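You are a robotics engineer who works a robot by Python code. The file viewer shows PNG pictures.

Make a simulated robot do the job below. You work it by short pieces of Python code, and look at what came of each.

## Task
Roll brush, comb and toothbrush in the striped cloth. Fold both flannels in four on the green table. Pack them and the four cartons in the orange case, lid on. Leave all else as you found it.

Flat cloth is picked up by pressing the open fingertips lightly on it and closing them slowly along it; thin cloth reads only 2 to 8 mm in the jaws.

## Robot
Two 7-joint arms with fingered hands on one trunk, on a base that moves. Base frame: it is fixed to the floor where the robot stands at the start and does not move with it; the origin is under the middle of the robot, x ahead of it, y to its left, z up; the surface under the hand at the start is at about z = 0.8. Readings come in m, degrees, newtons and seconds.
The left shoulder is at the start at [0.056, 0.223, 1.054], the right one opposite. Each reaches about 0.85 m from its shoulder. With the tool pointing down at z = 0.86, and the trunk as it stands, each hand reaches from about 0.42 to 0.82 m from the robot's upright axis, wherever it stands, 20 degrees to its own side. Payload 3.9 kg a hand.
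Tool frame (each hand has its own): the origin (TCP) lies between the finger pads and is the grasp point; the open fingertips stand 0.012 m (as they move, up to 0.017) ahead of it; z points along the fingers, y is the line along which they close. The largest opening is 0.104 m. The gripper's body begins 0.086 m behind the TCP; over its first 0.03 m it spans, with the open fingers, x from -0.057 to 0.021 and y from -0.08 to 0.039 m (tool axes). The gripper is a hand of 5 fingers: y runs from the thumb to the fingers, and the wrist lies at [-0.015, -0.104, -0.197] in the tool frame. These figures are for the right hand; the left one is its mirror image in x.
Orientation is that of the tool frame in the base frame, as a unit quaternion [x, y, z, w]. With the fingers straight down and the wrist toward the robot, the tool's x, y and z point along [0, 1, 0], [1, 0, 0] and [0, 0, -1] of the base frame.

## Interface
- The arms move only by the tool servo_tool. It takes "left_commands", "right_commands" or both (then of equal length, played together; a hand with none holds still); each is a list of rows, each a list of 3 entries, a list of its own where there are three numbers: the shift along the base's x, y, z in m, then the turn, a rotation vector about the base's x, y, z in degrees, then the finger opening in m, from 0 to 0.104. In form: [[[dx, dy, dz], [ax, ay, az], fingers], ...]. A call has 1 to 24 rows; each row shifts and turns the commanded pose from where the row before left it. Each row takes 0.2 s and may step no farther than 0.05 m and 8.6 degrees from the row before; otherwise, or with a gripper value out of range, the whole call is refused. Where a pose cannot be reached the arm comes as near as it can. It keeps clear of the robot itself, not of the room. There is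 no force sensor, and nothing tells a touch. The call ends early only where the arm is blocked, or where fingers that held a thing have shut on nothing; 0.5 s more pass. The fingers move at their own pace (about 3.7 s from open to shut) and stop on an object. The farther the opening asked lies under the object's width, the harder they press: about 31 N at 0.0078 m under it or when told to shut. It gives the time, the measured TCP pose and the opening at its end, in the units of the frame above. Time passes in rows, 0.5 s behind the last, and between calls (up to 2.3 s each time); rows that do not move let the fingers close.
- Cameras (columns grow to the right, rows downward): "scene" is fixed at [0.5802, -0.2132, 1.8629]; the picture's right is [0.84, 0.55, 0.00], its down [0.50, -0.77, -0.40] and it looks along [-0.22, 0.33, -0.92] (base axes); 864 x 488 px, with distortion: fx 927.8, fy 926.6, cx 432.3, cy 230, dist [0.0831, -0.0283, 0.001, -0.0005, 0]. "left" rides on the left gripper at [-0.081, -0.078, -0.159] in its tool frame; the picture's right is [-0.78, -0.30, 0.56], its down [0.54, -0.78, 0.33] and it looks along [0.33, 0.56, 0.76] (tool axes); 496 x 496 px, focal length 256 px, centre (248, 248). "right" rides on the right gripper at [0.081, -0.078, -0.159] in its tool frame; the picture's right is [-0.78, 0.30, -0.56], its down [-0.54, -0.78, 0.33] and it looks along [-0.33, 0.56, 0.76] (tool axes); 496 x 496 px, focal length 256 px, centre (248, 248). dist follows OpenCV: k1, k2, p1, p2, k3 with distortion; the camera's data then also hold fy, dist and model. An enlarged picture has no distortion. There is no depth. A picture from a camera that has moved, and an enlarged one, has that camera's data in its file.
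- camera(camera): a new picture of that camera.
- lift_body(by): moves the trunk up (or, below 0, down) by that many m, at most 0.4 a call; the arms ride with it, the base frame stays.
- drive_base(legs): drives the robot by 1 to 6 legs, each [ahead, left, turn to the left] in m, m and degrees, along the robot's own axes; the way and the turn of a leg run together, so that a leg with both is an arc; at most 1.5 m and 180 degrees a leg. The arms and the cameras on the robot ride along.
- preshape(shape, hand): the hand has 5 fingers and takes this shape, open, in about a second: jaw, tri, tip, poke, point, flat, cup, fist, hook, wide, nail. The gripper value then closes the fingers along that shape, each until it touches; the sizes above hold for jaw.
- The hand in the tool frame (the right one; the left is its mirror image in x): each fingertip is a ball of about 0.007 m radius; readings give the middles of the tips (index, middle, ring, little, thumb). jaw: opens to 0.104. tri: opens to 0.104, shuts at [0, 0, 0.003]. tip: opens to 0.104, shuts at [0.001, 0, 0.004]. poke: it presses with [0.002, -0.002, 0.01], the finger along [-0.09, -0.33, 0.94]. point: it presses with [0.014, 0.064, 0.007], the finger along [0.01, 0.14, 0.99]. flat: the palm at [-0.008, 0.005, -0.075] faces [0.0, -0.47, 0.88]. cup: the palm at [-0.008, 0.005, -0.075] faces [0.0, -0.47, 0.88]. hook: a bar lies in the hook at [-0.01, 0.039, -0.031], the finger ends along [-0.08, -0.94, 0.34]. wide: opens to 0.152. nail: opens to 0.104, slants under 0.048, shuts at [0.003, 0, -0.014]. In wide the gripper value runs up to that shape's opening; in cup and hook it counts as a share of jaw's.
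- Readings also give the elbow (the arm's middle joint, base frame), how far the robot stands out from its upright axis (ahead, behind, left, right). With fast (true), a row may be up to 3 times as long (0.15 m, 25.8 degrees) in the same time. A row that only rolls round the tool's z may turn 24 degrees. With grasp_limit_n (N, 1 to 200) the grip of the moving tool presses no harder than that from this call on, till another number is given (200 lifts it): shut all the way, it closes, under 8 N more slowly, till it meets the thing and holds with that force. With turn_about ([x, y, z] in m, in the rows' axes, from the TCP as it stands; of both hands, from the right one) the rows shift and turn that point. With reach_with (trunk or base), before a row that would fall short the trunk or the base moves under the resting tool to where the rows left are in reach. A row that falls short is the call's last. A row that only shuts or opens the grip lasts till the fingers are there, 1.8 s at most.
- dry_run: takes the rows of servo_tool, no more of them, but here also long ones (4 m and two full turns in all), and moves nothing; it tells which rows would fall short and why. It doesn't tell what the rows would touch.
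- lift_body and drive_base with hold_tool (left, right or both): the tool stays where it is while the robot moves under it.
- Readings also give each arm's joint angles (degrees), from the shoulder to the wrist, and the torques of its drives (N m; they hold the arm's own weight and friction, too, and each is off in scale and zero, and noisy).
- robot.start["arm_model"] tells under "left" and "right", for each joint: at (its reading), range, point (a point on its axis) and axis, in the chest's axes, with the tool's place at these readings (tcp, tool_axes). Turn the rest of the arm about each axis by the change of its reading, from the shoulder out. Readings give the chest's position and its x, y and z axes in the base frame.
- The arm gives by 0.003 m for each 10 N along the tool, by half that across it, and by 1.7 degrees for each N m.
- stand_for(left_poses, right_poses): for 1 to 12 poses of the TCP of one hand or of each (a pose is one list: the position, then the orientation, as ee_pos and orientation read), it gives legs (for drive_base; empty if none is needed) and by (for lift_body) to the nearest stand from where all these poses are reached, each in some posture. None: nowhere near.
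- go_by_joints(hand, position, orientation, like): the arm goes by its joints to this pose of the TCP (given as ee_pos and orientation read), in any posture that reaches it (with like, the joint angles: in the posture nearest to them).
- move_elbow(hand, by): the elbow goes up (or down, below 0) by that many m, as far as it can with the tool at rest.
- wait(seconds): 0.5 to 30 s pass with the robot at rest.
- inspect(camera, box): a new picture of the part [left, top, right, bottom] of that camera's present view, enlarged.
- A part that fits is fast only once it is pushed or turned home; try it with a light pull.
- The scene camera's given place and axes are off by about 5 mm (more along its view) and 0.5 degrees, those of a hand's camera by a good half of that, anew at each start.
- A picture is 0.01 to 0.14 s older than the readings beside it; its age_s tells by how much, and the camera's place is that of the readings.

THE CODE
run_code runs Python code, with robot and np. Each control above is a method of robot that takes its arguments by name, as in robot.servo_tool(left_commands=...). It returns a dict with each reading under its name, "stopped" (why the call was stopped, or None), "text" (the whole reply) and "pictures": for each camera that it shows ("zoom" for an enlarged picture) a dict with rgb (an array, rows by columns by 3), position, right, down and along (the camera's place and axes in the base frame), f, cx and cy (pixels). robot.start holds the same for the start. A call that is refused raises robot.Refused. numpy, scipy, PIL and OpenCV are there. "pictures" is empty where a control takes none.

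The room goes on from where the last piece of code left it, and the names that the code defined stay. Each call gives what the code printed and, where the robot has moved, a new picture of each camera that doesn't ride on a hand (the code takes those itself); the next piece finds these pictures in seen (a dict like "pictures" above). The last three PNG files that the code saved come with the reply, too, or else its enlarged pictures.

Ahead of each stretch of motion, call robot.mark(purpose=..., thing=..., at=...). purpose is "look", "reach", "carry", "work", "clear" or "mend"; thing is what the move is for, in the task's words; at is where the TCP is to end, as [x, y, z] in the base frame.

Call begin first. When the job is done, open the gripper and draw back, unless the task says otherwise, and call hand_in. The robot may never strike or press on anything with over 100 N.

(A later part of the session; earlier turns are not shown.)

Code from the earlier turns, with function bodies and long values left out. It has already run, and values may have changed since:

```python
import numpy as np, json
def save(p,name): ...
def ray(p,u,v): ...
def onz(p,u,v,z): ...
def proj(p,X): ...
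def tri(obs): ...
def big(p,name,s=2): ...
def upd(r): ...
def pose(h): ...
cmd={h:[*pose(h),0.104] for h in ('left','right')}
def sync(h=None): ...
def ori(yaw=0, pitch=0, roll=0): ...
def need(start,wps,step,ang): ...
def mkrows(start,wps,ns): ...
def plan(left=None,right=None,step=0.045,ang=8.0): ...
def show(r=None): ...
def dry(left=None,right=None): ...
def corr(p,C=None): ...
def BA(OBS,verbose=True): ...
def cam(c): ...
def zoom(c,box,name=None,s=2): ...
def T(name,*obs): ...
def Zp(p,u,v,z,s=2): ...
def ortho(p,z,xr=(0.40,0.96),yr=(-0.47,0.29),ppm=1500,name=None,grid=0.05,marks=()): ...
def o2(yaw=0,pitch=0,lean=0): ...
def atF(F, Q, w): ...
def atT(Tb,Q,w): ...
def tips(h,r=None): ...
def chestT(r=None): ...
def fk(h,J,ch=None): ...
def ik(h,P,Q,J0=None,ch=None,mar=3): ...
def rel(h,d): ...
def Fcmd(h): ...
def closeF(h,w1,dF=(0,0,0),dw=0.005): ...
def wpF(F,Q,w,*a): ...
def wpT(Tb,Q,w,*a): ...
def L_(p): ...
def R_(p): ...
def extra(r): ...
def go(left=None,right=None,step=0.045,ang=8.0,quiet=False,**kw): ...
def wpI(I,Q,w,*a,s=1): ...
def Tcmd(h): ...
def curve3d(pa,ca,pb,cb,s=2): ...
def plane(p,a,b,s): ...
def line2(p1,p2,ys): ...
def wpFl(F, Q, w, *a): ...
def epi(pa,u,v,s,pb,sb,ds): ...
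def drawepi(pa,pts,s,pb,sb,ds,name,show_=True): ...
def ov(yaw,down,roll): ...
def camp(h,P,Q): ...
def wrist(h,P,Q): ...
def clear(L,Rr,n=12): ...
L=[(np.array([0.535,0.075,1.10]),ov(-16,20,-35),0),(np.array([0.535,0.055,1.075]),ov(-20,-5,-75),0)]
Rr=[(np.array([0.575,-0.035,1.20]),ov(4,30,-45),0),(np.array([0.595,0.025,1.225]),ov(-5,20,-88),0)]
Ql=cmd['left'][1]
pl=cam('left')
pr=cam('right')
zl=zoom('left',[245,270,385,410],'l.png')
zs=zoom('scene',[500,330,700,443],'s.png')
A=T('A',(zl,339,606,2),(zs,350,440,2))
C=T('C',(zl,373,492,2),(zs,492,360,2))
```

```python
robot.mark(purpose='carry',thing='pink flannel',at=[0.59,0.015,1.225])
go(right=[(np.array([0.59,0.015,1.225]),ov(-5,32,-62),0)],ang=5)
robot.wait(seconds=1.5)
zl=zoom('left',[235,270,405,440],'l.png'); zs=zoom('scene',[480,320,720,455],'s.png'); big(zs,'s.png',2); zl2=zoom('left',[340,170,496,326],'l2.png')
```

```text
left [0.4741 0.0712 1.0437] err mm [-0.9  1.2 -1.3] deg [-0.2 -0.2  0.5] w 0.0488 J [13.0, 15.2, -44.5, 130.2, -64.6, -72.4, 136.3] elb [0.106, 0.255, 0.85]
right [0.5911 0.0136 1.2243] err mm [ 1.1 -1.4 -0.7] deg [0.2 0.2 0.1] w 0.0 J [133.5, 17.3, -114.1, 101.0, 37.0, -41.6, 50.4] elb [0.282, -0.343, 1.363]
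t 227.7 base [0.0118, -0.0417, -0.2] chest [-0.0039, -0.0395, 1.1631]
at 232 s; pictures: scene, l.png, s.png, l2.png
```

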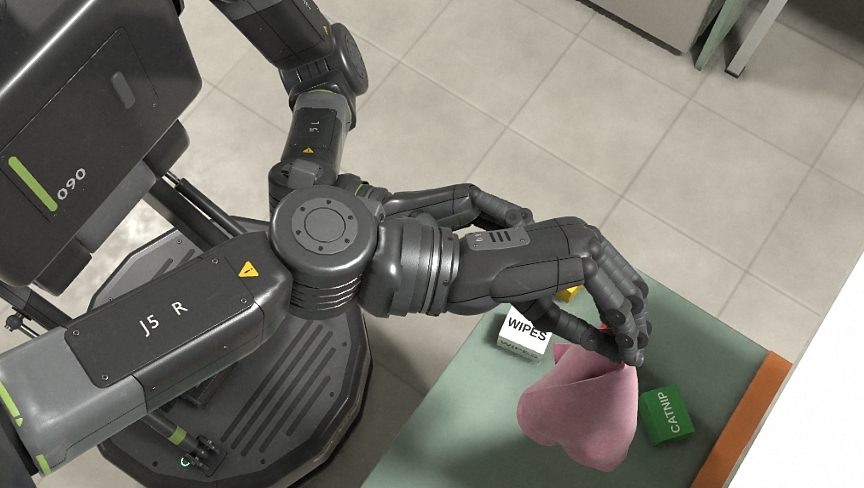

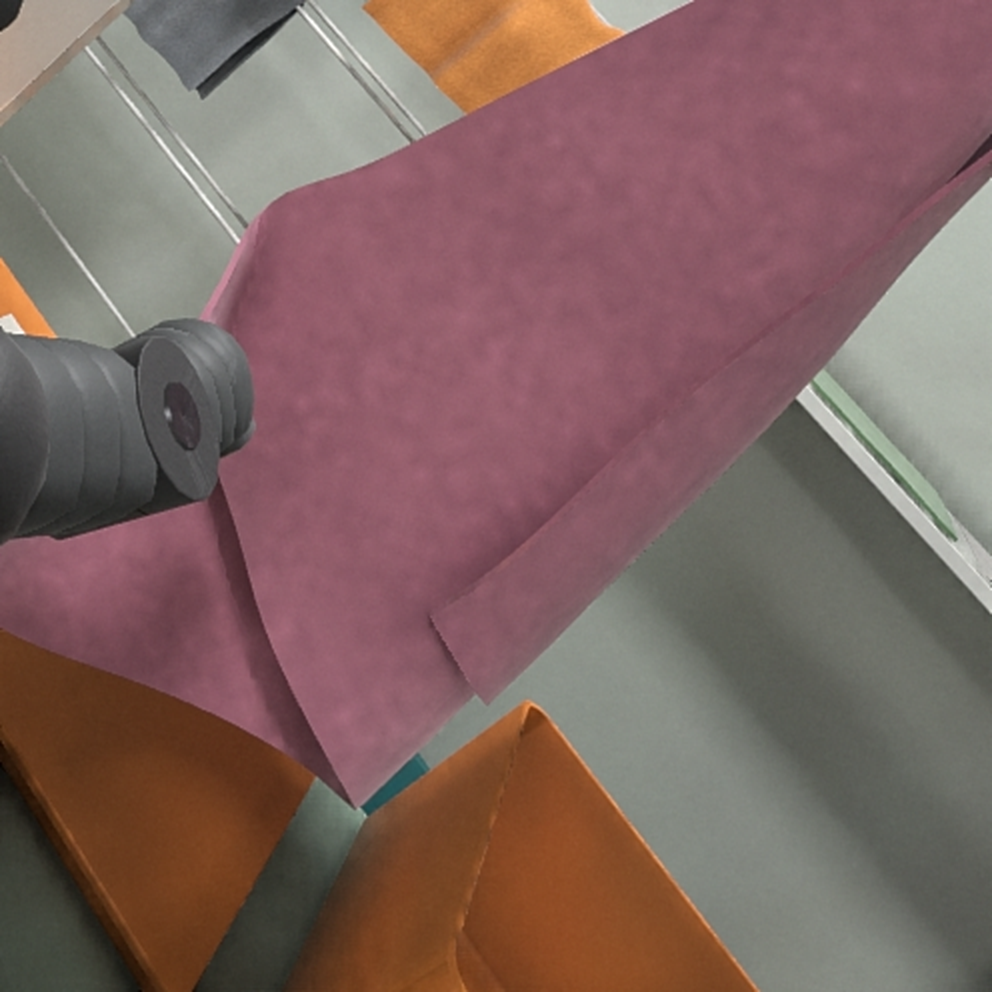

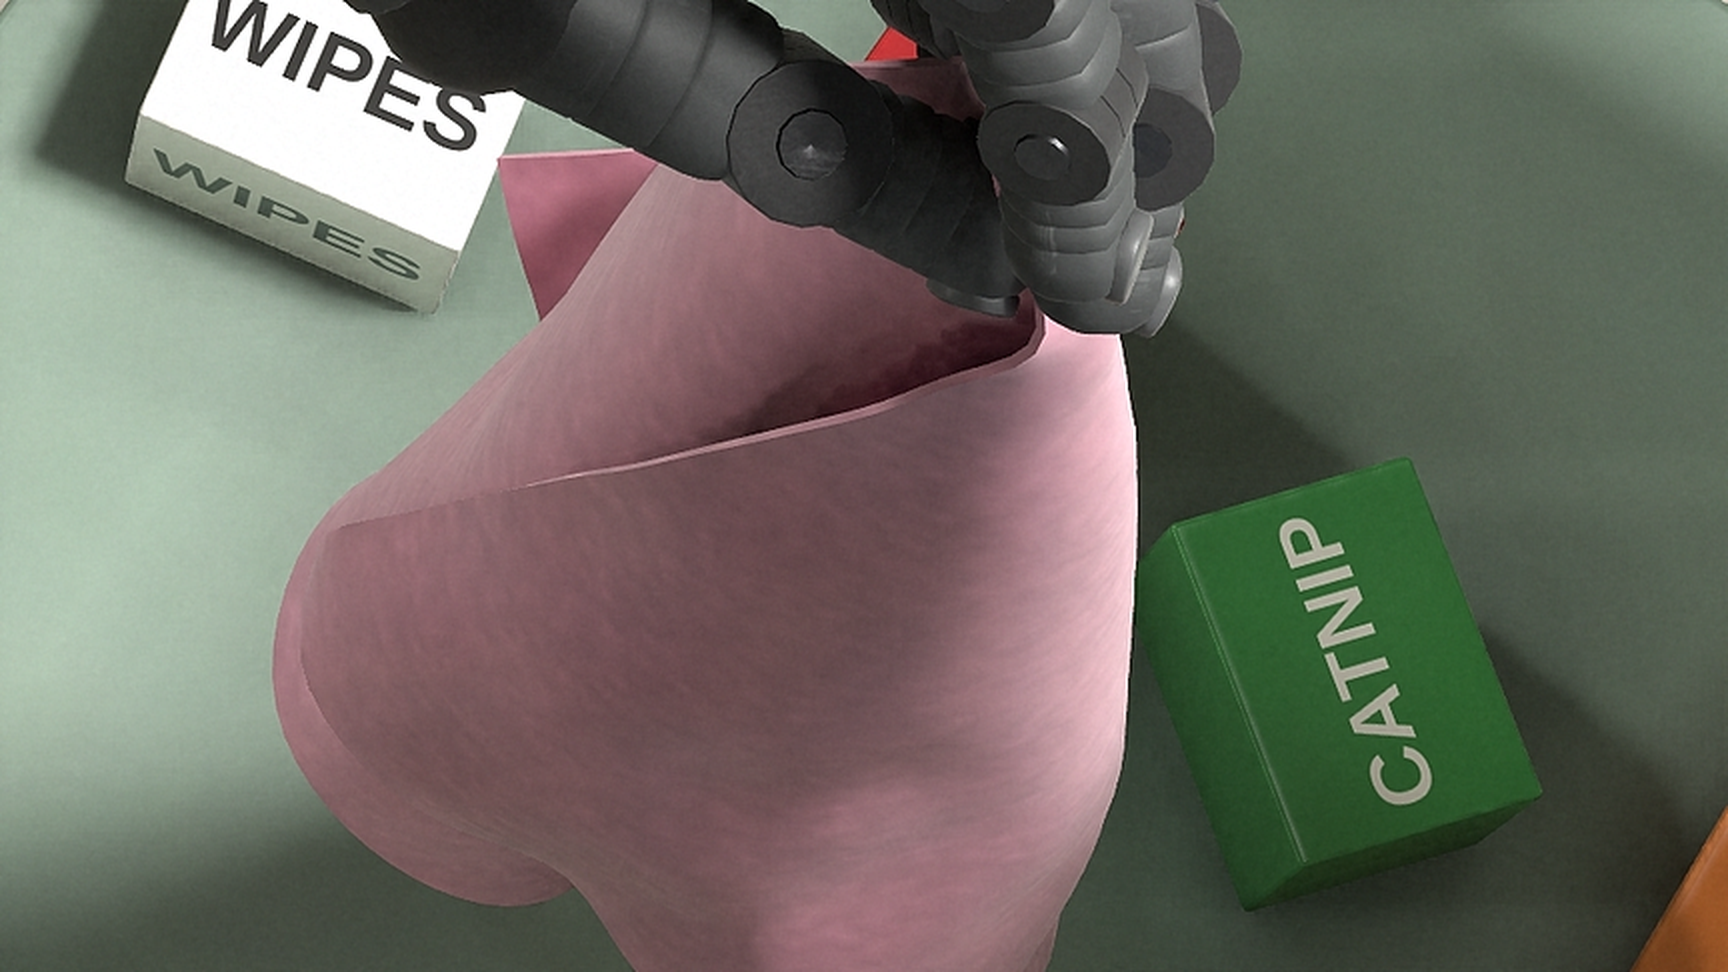

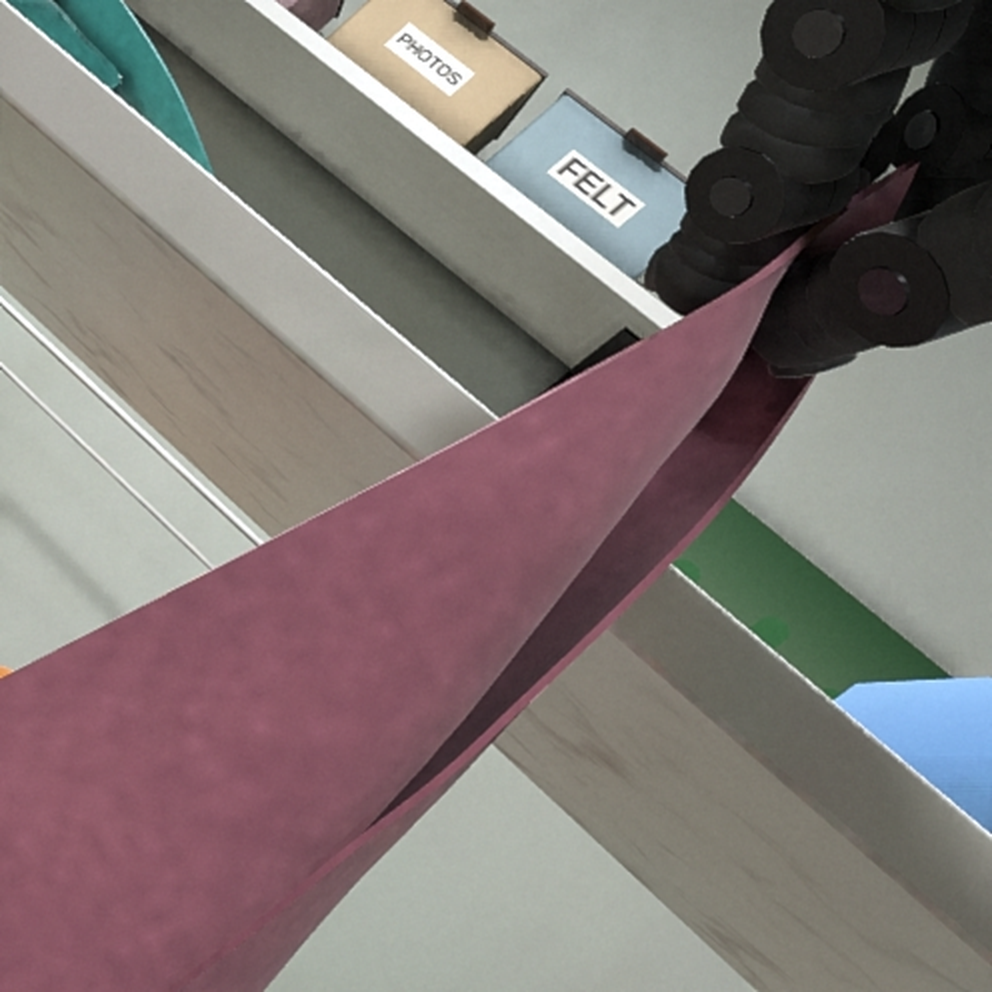

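```python
drawepi(zs,[(500,158),(655,152),(541,320)],2,zl,2,np.arange(0.84,0.93,0.01),'e.png')
print(pose('right')[0])
T('C',(zl,430,614,2),(zs,335,528,2))
for uv in [(285,193),(400,152),(690,0)]:
    print(uv,[np.round(P,3).tolist() for P,_ in epi(zl,*uv,2,zs,2,[0.26,0.27,0.28,0.29,0.30])])
```

```text
red [(np.float64(0.84), [0.542, 0.036, 1.061]), (np.float64(0.86), [0.541, 0.042, 1.042]), (np.float64(0.88), [0.54, 0.048, 1.023]), (np.float64(0.9), [0.539, 0.054, 1.004]), (np.float64(0.92), [0.538, 0.06, 0.984])]
yellow [(np.float64(0.84), [0.558, 0.047, 1.063]), (np.float64(0.86), [0.557, 0.053, 1.044]), (np.float64(0.88), [0.557, 0.059, 1.025]), (np.float64(0.9), [0.556, 0.065, 1.006]), (np.float64(0.92), [0.555, 0.071, 0.987])]
cyan [(np.float64(0.84), [0.557, 0.023, 1.056]), (np.float64(0.86), [0.556, 0.028, 1.037]), (np.float64(0.88), [0.555, 0.034, 1.018]), (np.float64(0.9), [0.555, 0.039, 0.999]), (np.float64(0.92), [0.554, 0.045, 0.979])]
[0.5911 0.0136 1.2243]
C [ 0.5464 -0.0058  1.0152] [[-3.3, -7.9], [-6.5, 6.5]]
(285, 193) [[0.542, 0.056, 1.042], [0.551, 0.057, 1.039], [0.561, 0.058, 1.037], [0.571, 0.059, 1.034], [0.58, 0.059, 1.032]]
(400, 152) [[0.546, 0.049, 1.06], [0.556, 0.05, 1.059], [0.566, 0.05, 1.057], [0.576, 0.051, 1.055], [0.585, 0.051, 1.053]]
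(690, 0) [[0.551, 0.038, 1.112], [0.561, 0.038, 1.112], [0.571, 0.038, 1.112], [0.581, 0.038, 1.112], [0.591, 0.038, 1.112]]
at 232 s; pictures: e.png
```

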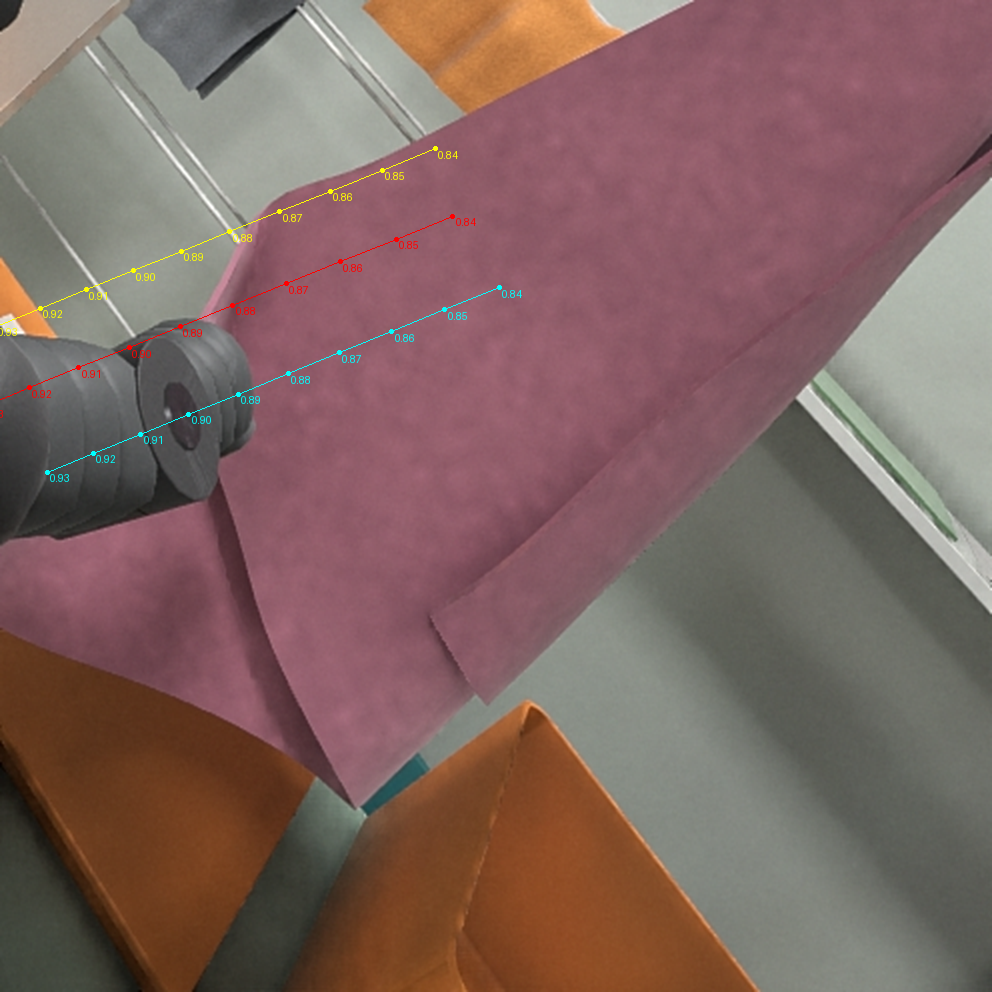

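```python
Qa=ov(-55,5,-82); Pa=np.array([0.5545,0.0435,1.0245])-Qa.apply([0,0,0.003]); za=Qa.apply([0,0,1])
print(np.round(Qa.as_matrix().T,2))
L=[(Pa-0.055*za+[-0.012,0,0.004],ov(-45,4,-81),0.05),(Pa-0.028*za,Qa,0.05,0.015)]
clear(L,None); dry(left=L+[(Pa,Qa,0.05)])
robot.mark(purpose='reach',thing='pink flannel',at=list(np.round(Pa,3)))
go(left=L)
print(np.round(tips('left'),4))
zl=zoom('left',[190,200,390,400],'l.png'); zs=zoom('scene',[480,290,720,425],'s.png'); big(zs,'s.png',2)
```

```text
[[ 0.06  0.15 -0.99]
 [ 0.82  0.56  0.14]
 [ 0.57 -0.82 -0.09]]
least gap (np.float64(0.106), 'cam', 'cam', 0.09) largest TCP distance 0.221
every row is in reach
left fingertips at the last pose, as now bent (base frame): [[0.58, 0.061, 1.034], [0.581, 0.064, 1.017], [0.58, 0.069, 1.0], [0.575, 0.084, 0.988], [0.526, 0.026, 1.019]]
left [0.5358 0.0704 1.0255] err mm [-1.   1.6 -1.7] deg [-0.1  0.   0.4] w 0.0488 J [24.7, 41.9, -37.7, 123.2, -17.3, -37.4, 141.2] elb [0.145, 0.393, 0.933]
right [0.5912 0.0147 1.2242] err mm [ 1.2 -0.3 -0.8] deg [-0.   0.2  0.2] w 0.0 J [133.6, 17.3, -114.1, 101.0, 37.1, -41.5, 50.3] elb [0.281, -0.343, 1.3629]
t 234.0 base [0.0118, -0.0417, -0.2] chest [-0.0035, -0.0388, 1.1627]
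[[0.5635 0.0837 1.0351]
 [0.5649 0.0866 1.0189]
 [0.5643 0.092  1.0022]
 [0.5594 0.1066 0.9904]
 [0.5106 0.0489 1.021 ]]
at 234 s; pictures: scene, l.png, s.png
```

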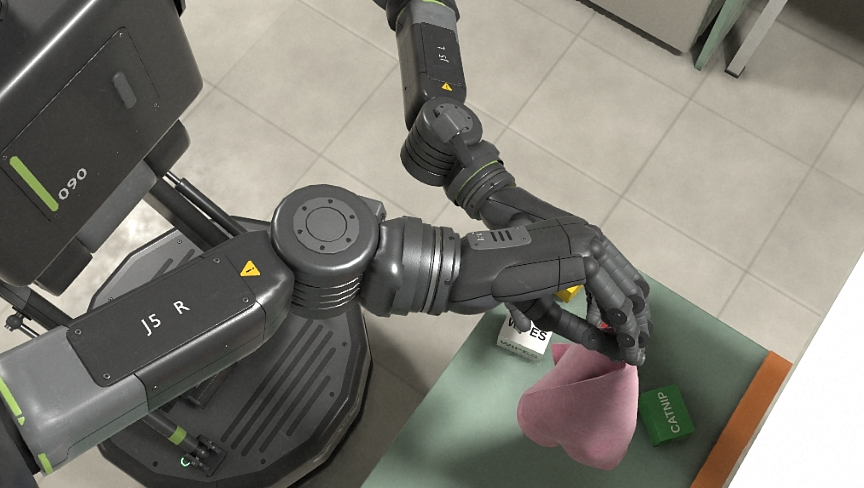

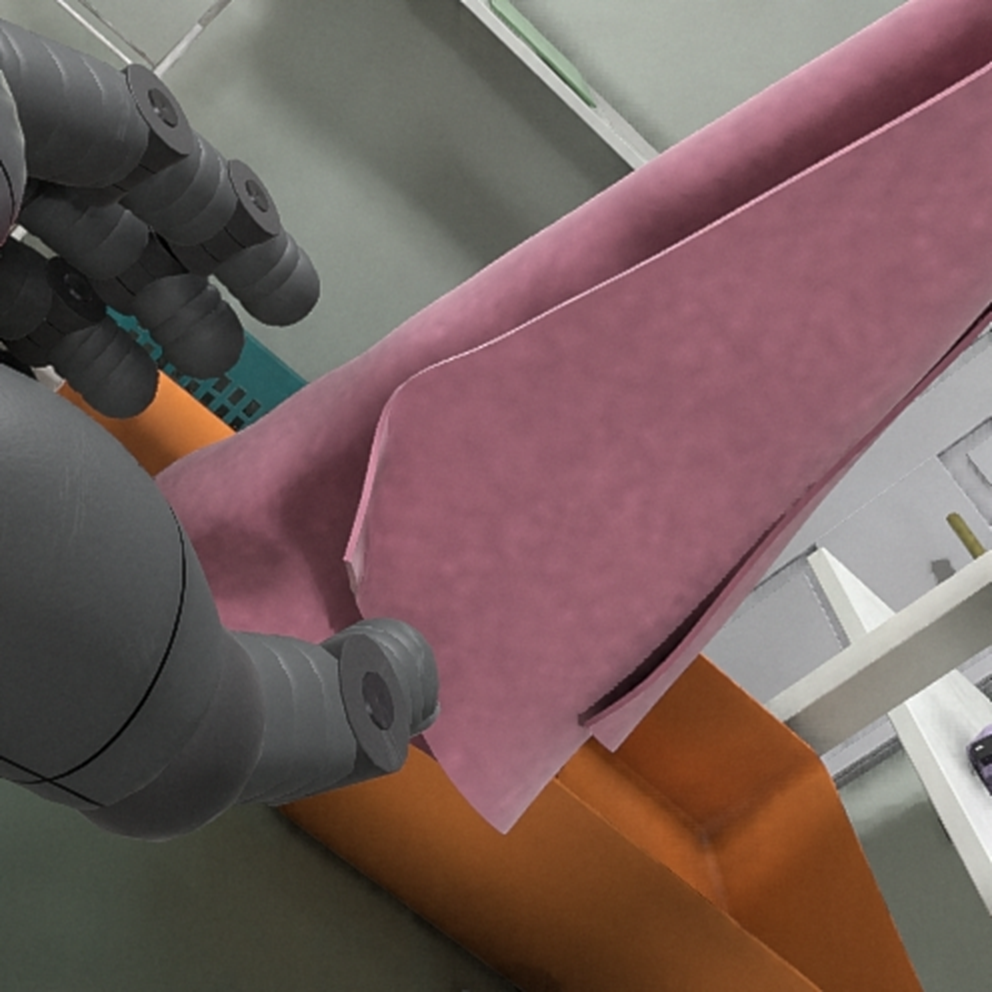

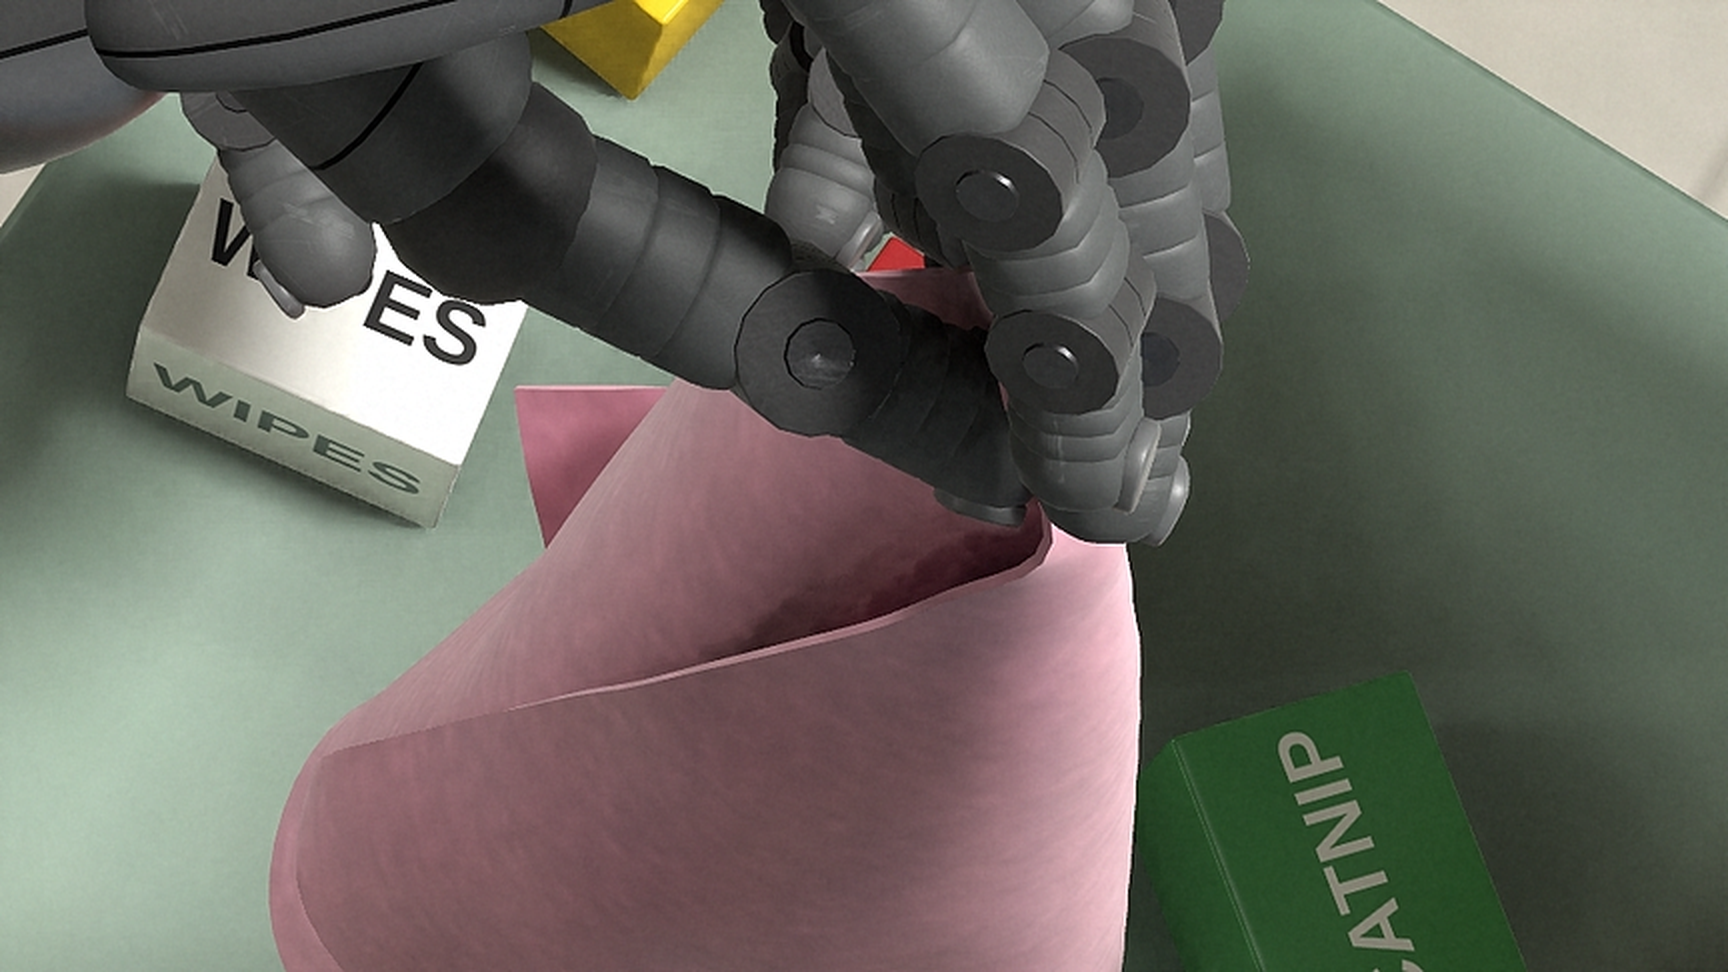

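```python
A2=T('A',(zl,346,560,2),(zs,516,388,2))
dA=A2-np.array([0.5395,0.051,1.014]); print(dA)
assert np.linalg.norm(dA)<0.008
Pb=Pa+dA+np.array([0.001,-0.0016,0.0017])
go(left=[(Pb,Qa,0.046,0.012),(Pb,Qa,0.03),(Pb,Qa,0.014),(Pb,Qa,0.0,0.01,2)],grasp_limit_n=15)
print(np.round(tips('left'),4))
zl=zoom('left',[190,200,390,400],'l.png'); zs=zoom('scene',[480,290,720,425],'s.png'); big(zs,'s.png',2)
```

```text
A [0.5427 0.0502 1.0139] [[0.4, 0.7], [1.0, -0.4]]
[ 0.0032 -0.0008 -0.0001]
left [0.5556 0.0443 1.0249] err mm [-1.4  0.7 -1.5] deg [-0.1  0.   0.4] w 0.0 J [28.6, 36.2, -40.2, 119.0, -17.3, -38.6, 138.5] elb [0.168, 0.366, 0.923]
right [0.5915 0.0144 1.2239] err mm [ 1.5 -0.6 -1.1] deg [-0.   0.2  0.2] w 0.0 J [133.6, 17.3, -114.1, 101.0, 37.1, -41.5, 50.3] elb [0.281, -0.343, 1.3629]
t 238.5 base [0.0118, -0.0417, -0.2] chest [-0.0033, -0.039, 1.1627]
[[0.5625 0.0426 1.03  ]
 [0.5619 0.044  1.0133]
 [0.5564 0.0476 0.9971]
 [0.5529 0.0612 0.9848]
 [0.5512 0.0366 1.0235]]
at 239 s; pictures: scene, l.png, s.png
```

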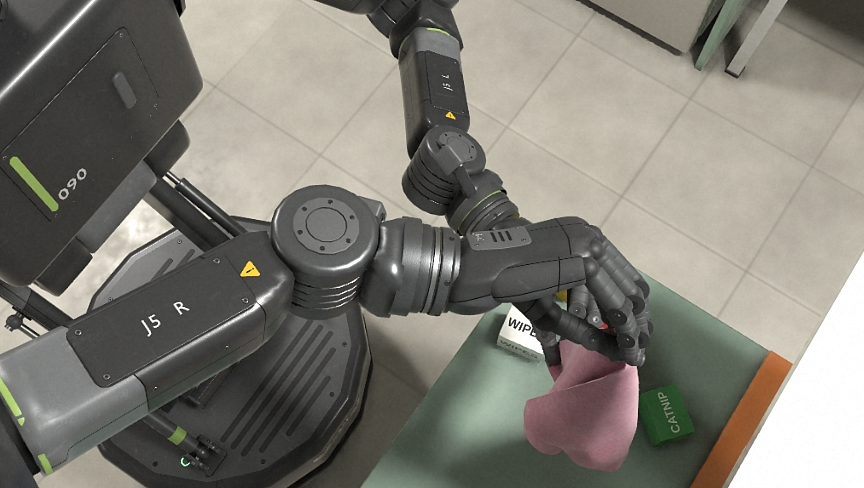

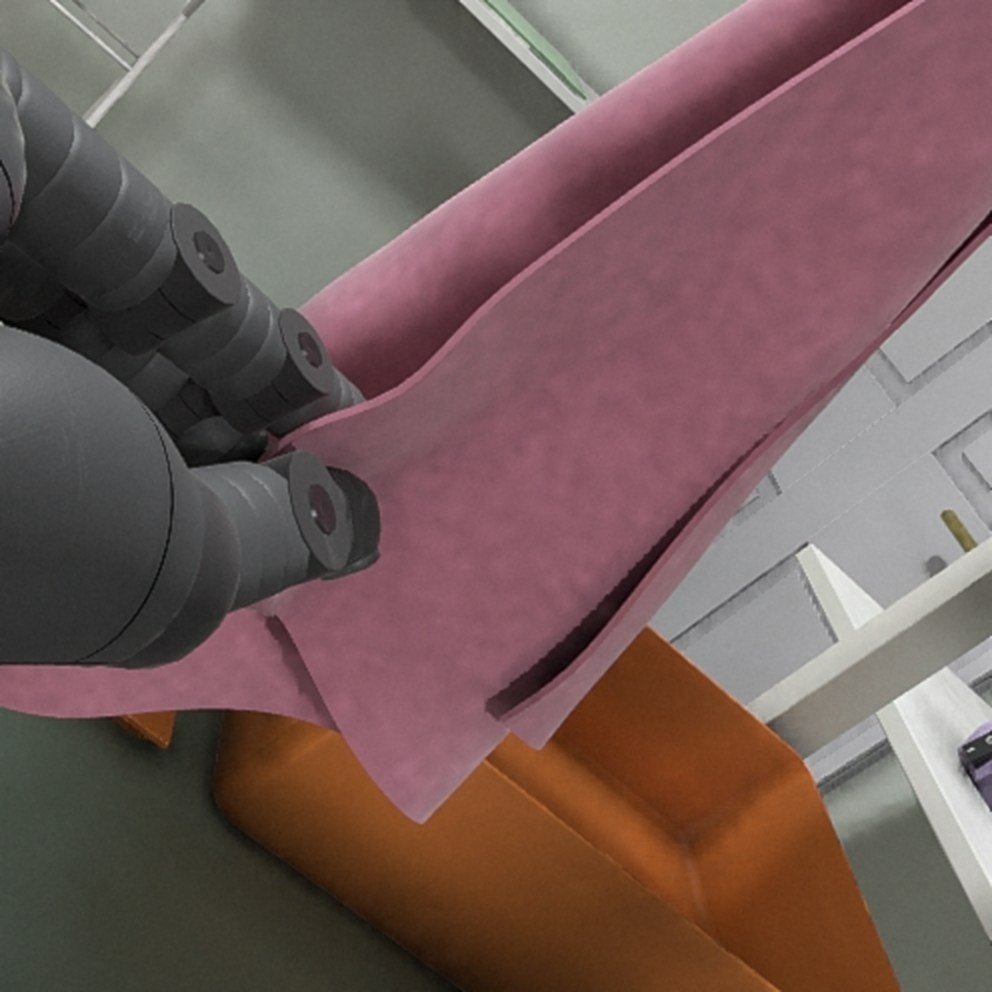

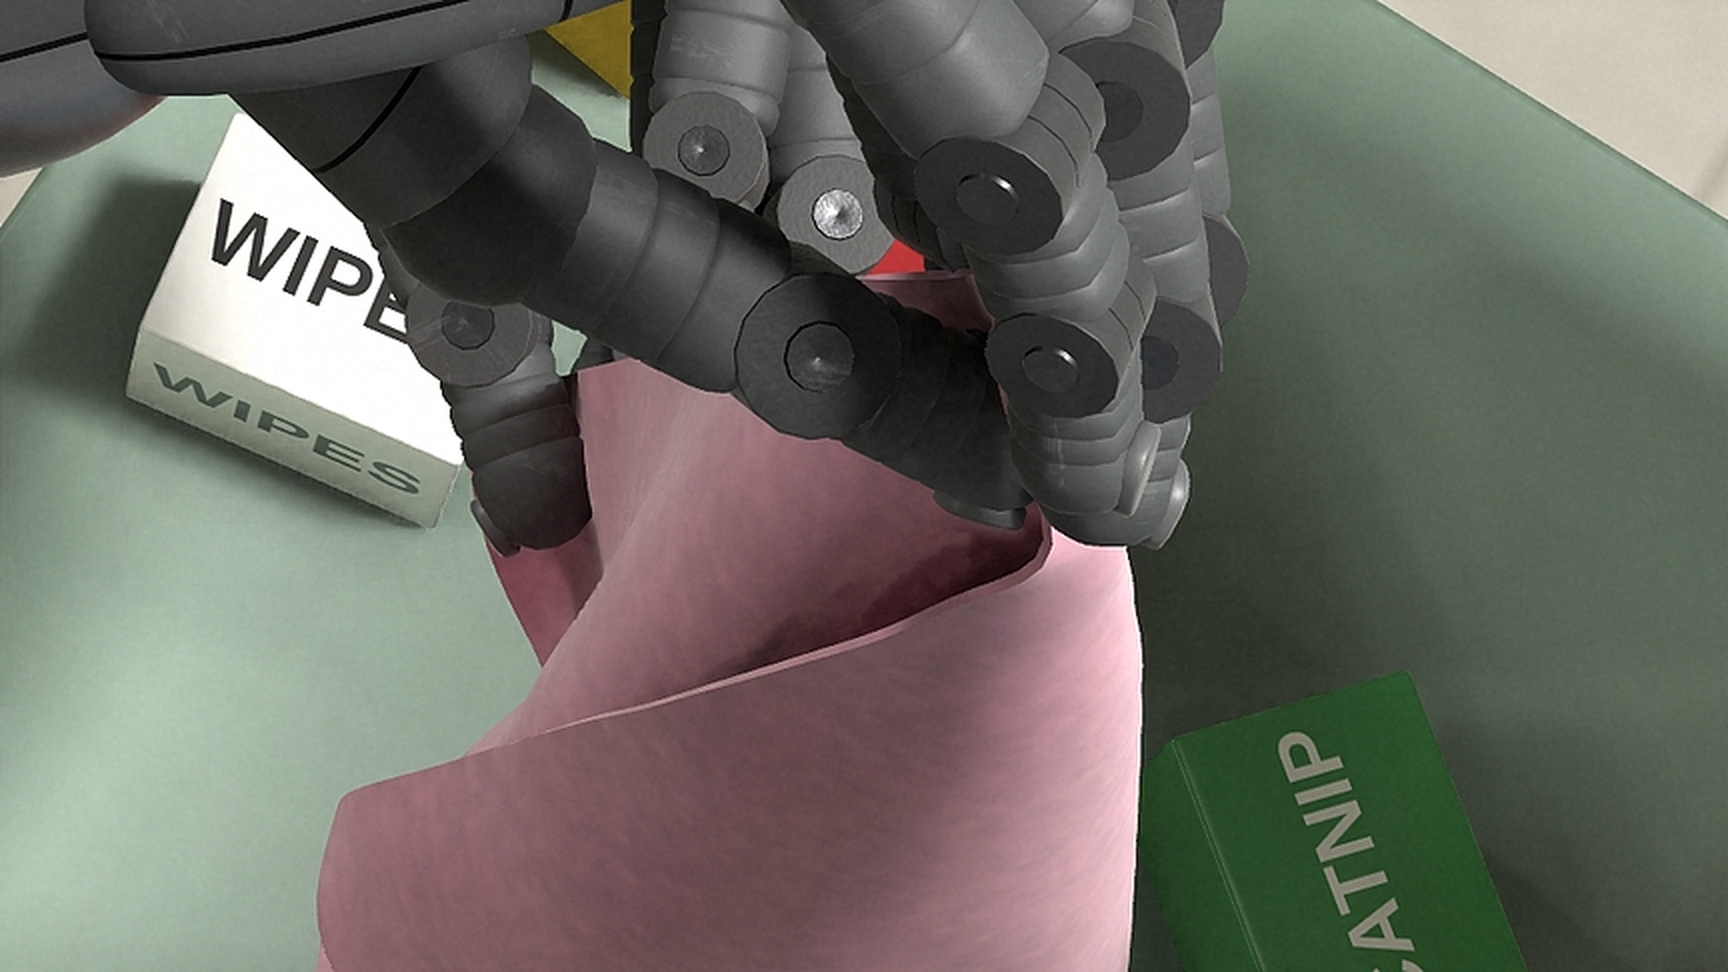

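```python
robot.mark(purpose='carry',thing='pink flannel',at=[0.43,-0.25,1.06])
L=[(np.array([0.50,0.035,1.075]),ov(-32,30,-45),0),(np.array([0.437,-0.051,1.06]),o2(-10,40,-7),0)]
Rr=[(np.array([0.52,-0.13,1.165]),ov(2,42,-25),0),(np.array([0.429,-0.249,1.06]),o2(6,40,7),0)]
clear(L,Rr); dry(left=L,right=Rr)
go(left=L,right=Rr,ang=7,step=0.03)
pl=cam('left'); pr=cam('right')
big(pr,'r.png'); big(pl,'l.png')
```

```text
least gap (np.float64(0.065), 'cam', 'cam', 1.18) largest TCP distance 0.198
right hand would fall short: row 2 (row 2: joint 4 at its end (1 is at the shoulder); short by 0.083 m and 11.0 degrees; the last pose is in reach with the trunk moved by 0.1 m; with reach_with the robot looks for a place from which the rows are in reach)
left fingertips at the last pose, as now bent (base frame): [[0.442, -0.056, 1.059], [0.445, -0.04, 1.056], [0.442, -0.023, 1.055], [0.439, -0.007, 1.064], [0.432, -0.05, 1.05]]
right fingertips at the last pose, as now bent (base frame): [[0.432, -0.242, 1.058], [0.437, -0.259, 1.057], [0.435, -0.278, 1.057], [0.431, -0.295, 1.067], [0.426, -0.252, 1.052]]
left [ 0.4631 -0.0125  1.0647] err mm [26.1 38.5  4.7] deg [-14.3  -2.2   5.6] w 0.0 J [55.4, 30.5, -63.8, 139.3, -9.7, -88.4, 82.2] elb [0.273, 0.334, 0.992]
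right [ 0.4719 -0.1972  1.1066] err mm [42.9 51.8 46.6] deg [-9.7 -4.8  4.1] w 0.0 J [116.6, 63.2, -110.9, 143.7, 14.2, -63.5, 88.8] elb [0.188, -0.547, 1.222]
t 241.9 base [0.0118, -0.0417, -0.2] chest [-0.004, -0.0406, 1.1634]
Traceback (most recent call last):
  File "code112", line 5, in <module>
    go(left=L,right=Rr,ang=7,step=0.03)
    ~~^^^^^^^^^^^^^^^^^^^^^^^^^^^^^^^^^
  File "code54", line 18, in go
    raise RuntimeError('move ended off its aim')
RuntimeError: move ended off its aim
at 242 s; pictures: scene
```

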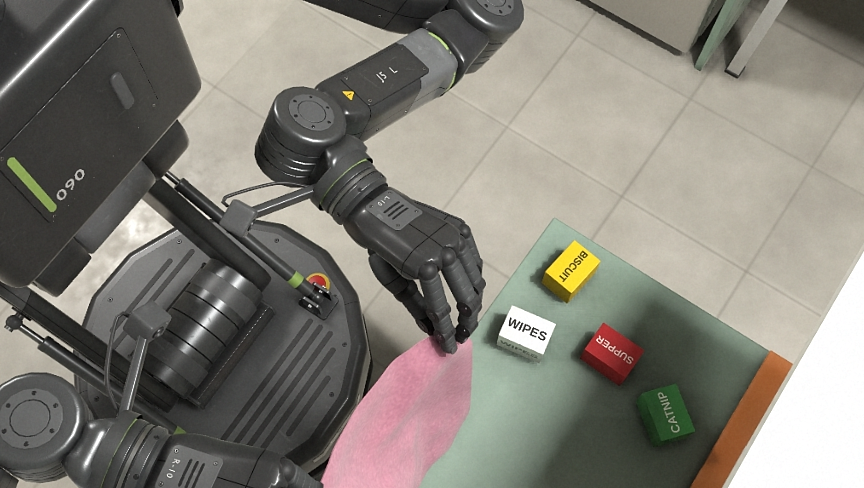

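```python
cmd['left'][2]=0; cmd['right'][2]=0
def okdry(left=None,right=None):
    pl=plan(left,right,step=10,ang=170)
    r=robot.dry_run(**{h+'_commands':v[0] for h,v in pl.items()})
    ok='every row is in reach' in r['text']
    if not ok: print(r['text'])
    return ok
def sgo(left=None,right=None,**kw):
    if not okdry(left,right): raise RuntimeError('dry run says no')
    return go(left=left,right=right,**kw)
pl=cam('left'); pr=cam('right')
big(pr,'r.png'); big(pl,'l.png')
def iks(h,W,J=None,ch=None):
    for w in W:
        J,e,a,pts=ik(h,np.array(w[0]),w[1],J,ch); print(h,np.round(w[0],3),np.round(J),round(e*1000,1),round(a,1),'elb',np.round(pts[3],2),'wr',np.round(pts[5],2))
    return J
iks('right',[([0.44,-0.25,1.02],o2(6,10,7)),([0.42,-0.25,0.96],o2(6,10,7)),([0.60,-0.25,0.90],o2(6,20,7)),([0.43,-0.25,0.825],o2(6,45,7)),([0.38,-0.25,0.84],o2(6,45,7))])
iks('left',[([0.44,-0.05,1.02],o2(-10,10,-7)),([0.42,-0.05,0.96],o2(-10,10,-7)),([0.60,-0.05,0.90],o2(-10,20,-7)),([0.43,-0.05,0.825],o2(-10,45,-7)),([0.38,-0.05,0.84],o2(-10,45,-7))])
```

```text
right [ 0.44 -0.25  1.02] [ 119.   69. -112.  135.   57.  -59.   73.] 0.0 0.0 elb [ 0.16 -0.57  1.21] wr [ 0.31 -0.3   1.19]
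right [ 0.42 -0.25  0.96] [ 110.   71. -116.  139.   41.  -56.   81.] 0.0 0.0 elb [ 0.15 -0.57  1.19] wr [ 0.29 -0.3   1.13]
right [ 0.6  -0.25  0.9 ] [  93.   53. -111.  103.   23.  -36.   88.] 0.0 0.0 elb [ 0.25 -0.51  1.15] wr [ 0.44 -0.31  1.05]
right [ 0.43  -0.25   0.825] [  64.   62. -121.  123.  -55.  -69.  129.] 0.0 0.0 elb [ 0.18 -0.55  1.07] wr [ 0.22 -0.31  0.89]
right [ 0.38 -0.25  0.84] [  61.   67. -124.  131.  -60.  -74.  125.] 0.0 0.0 elb [ 0.15 -0.56  1.08] wr [ 0.17 -0.31  0.9 ]
left [ 0.44 -0.05  1.02] [  65.   18.  -56.  125.   32. -105.   67.] 0.0 0.0 elb [0.32 0.26 1.03] wr [0.31 0.01 1.19]
left [ 0.42 -0.05  0.96] [  58.   21.  -63.  129.   23. -101.   70.] 0.0 0.0 elb [0.3  0.28 0.99] wr [0.29 0.01 1.13]
left [ 0.6  -0.05  0.9 ] [ 58.  20. -65.  95.  15. -64.  61.] 0.0 0.0 elb [0.3  0.28 0.99] wr [0.44 0.02 1.05]
left [ 0.43  -0.05   0.825] [ 31.  29. -83. 116. -49. -67.  92.] 0.0 0.0 elb [0.18 0.32 0.9 ] wr [0.23 0.02 0.89]
left [ 0.38 -0.05  0.84] [ 27.  30. -85. 123. -53. -73.  88.] 0.0 0.0 elb [0.16 0.33 0.9 ] wr [0.18 0.02 0.9 ]
at 243 s; pictures: r.png, l.png
```

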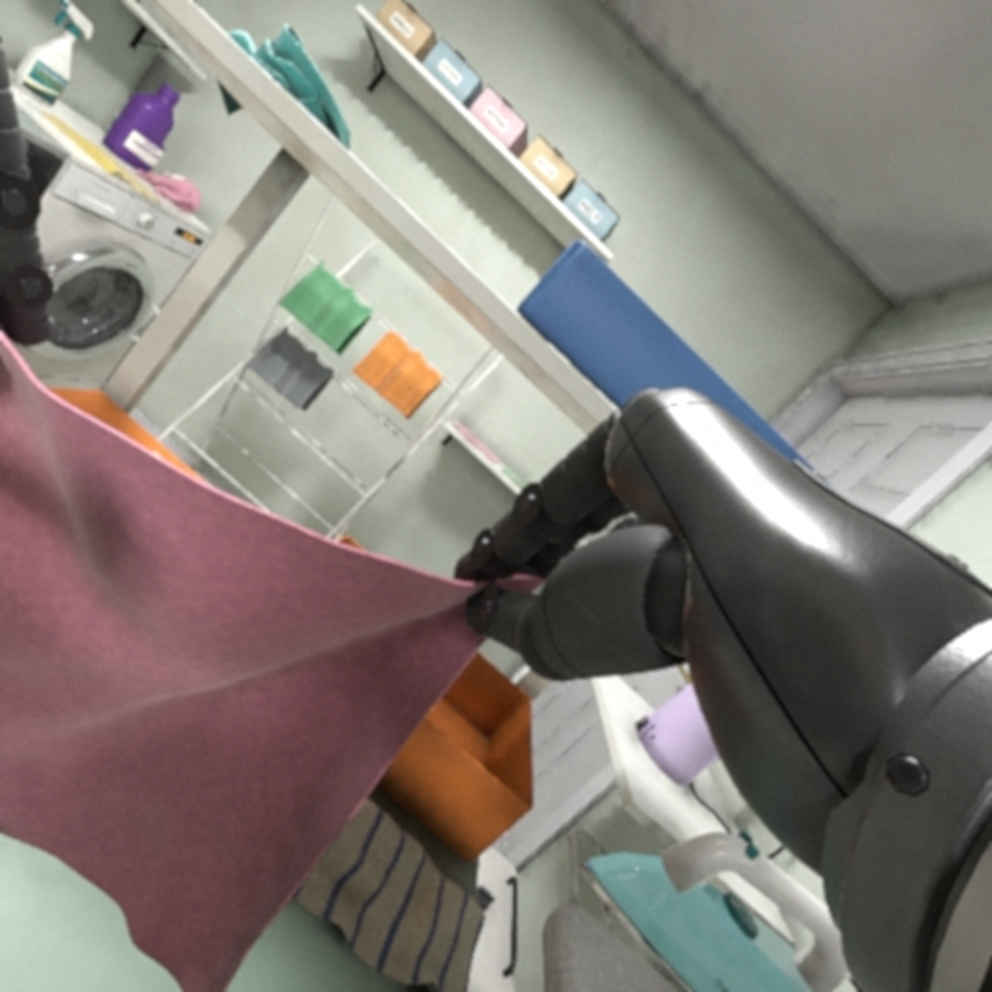

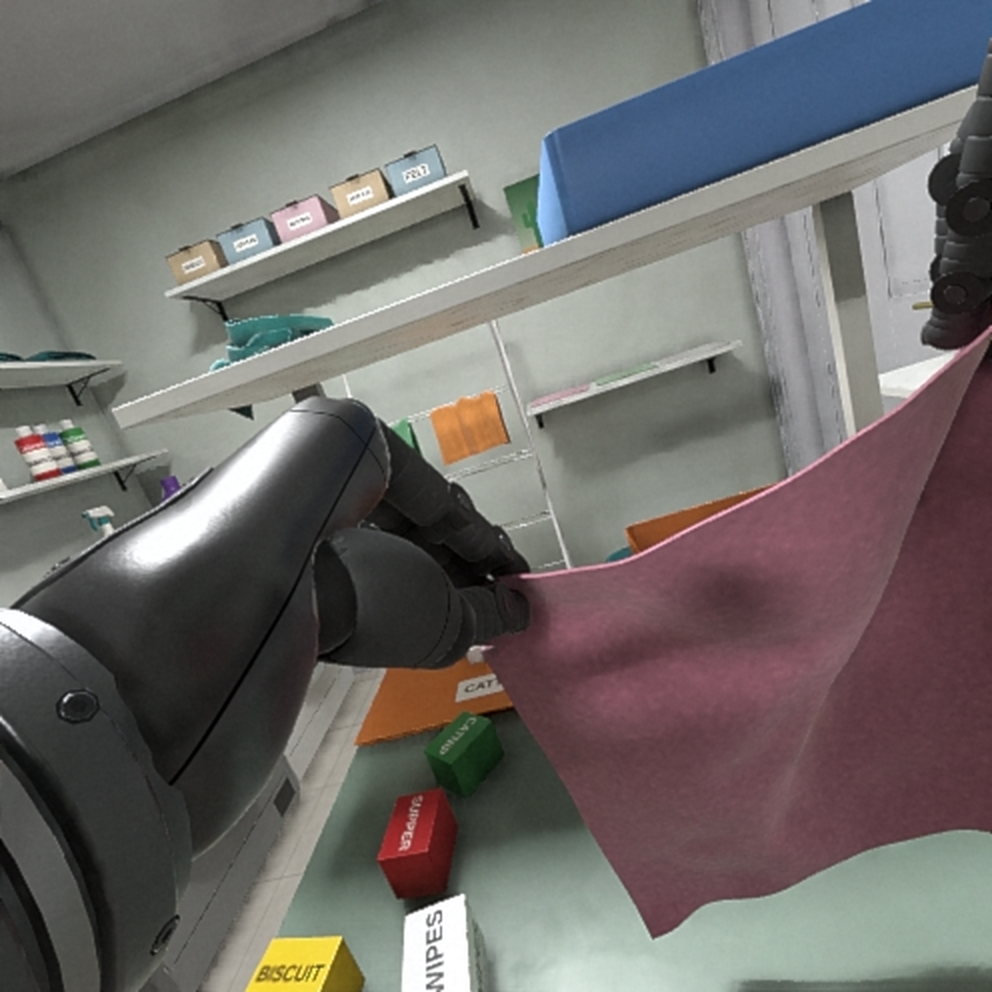

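```python
def both(x,z,pit,yc=-0.15,sp=0.198,w=0,lean=7,*a):
    dx=0.0385*(yc+0.15)
    return (np.array([x+dx+0.004,yc+sp/2,z]),o2(-10,pit,-lean),w,*a),(np.array([x+dx-0.004,yc-sp/2,z]),o2(6,pit,lean),w,*a)
def pair(W): return [w[0] for w in W],[w[1] for w in W]
L,Rr=pair([both(0.445,1.06,8),both(0.422,1.035,2),both(0.420,0.985,0),both(0.49,0.945,-3),both(0.565,0.905,-8)])
clear(L,Rr)
robot.mark(purpose='work',thing='pink flannel',at=[0.561,-0.249,0.905])
sgo(left=L,right=Rr,ang=7,step=0.022)
pl=cam('left'); pr=cam('right')
big(pr,'r.png'); big(pl,'l.png')
```

```text
least gap (np.float64(0.044), 'cam', 'cam', 5.0) largest TCP distance 0.198
left [ 0.5676 -0.0513  0.9055] err mm [-1.4 -0.3  0.5] deg [-0.1  0.1  0.1] w 0.0 J [72.7, 15.7, -68.9, 83.0, 49.6, -78.9, 54.1] elb [0.339, 0.254, 1.058]
right [ 0.5603 -0.2486  0.9052] err mm [-0.7  0.4  0.2] deg [ 0.3 -0.1  0.1] w 0.0 J [106.7, 45.8, -118.7, 95.2, 79.3, -45.5, 52.7] elb [0.271, -0.486, 1.21]
t 247.5 base [0.0118, -0.0417, -0.2] chest [-0.0027, -0.041, 1.1624]
at 248 s; pictures: scene, r.png, l.png
```

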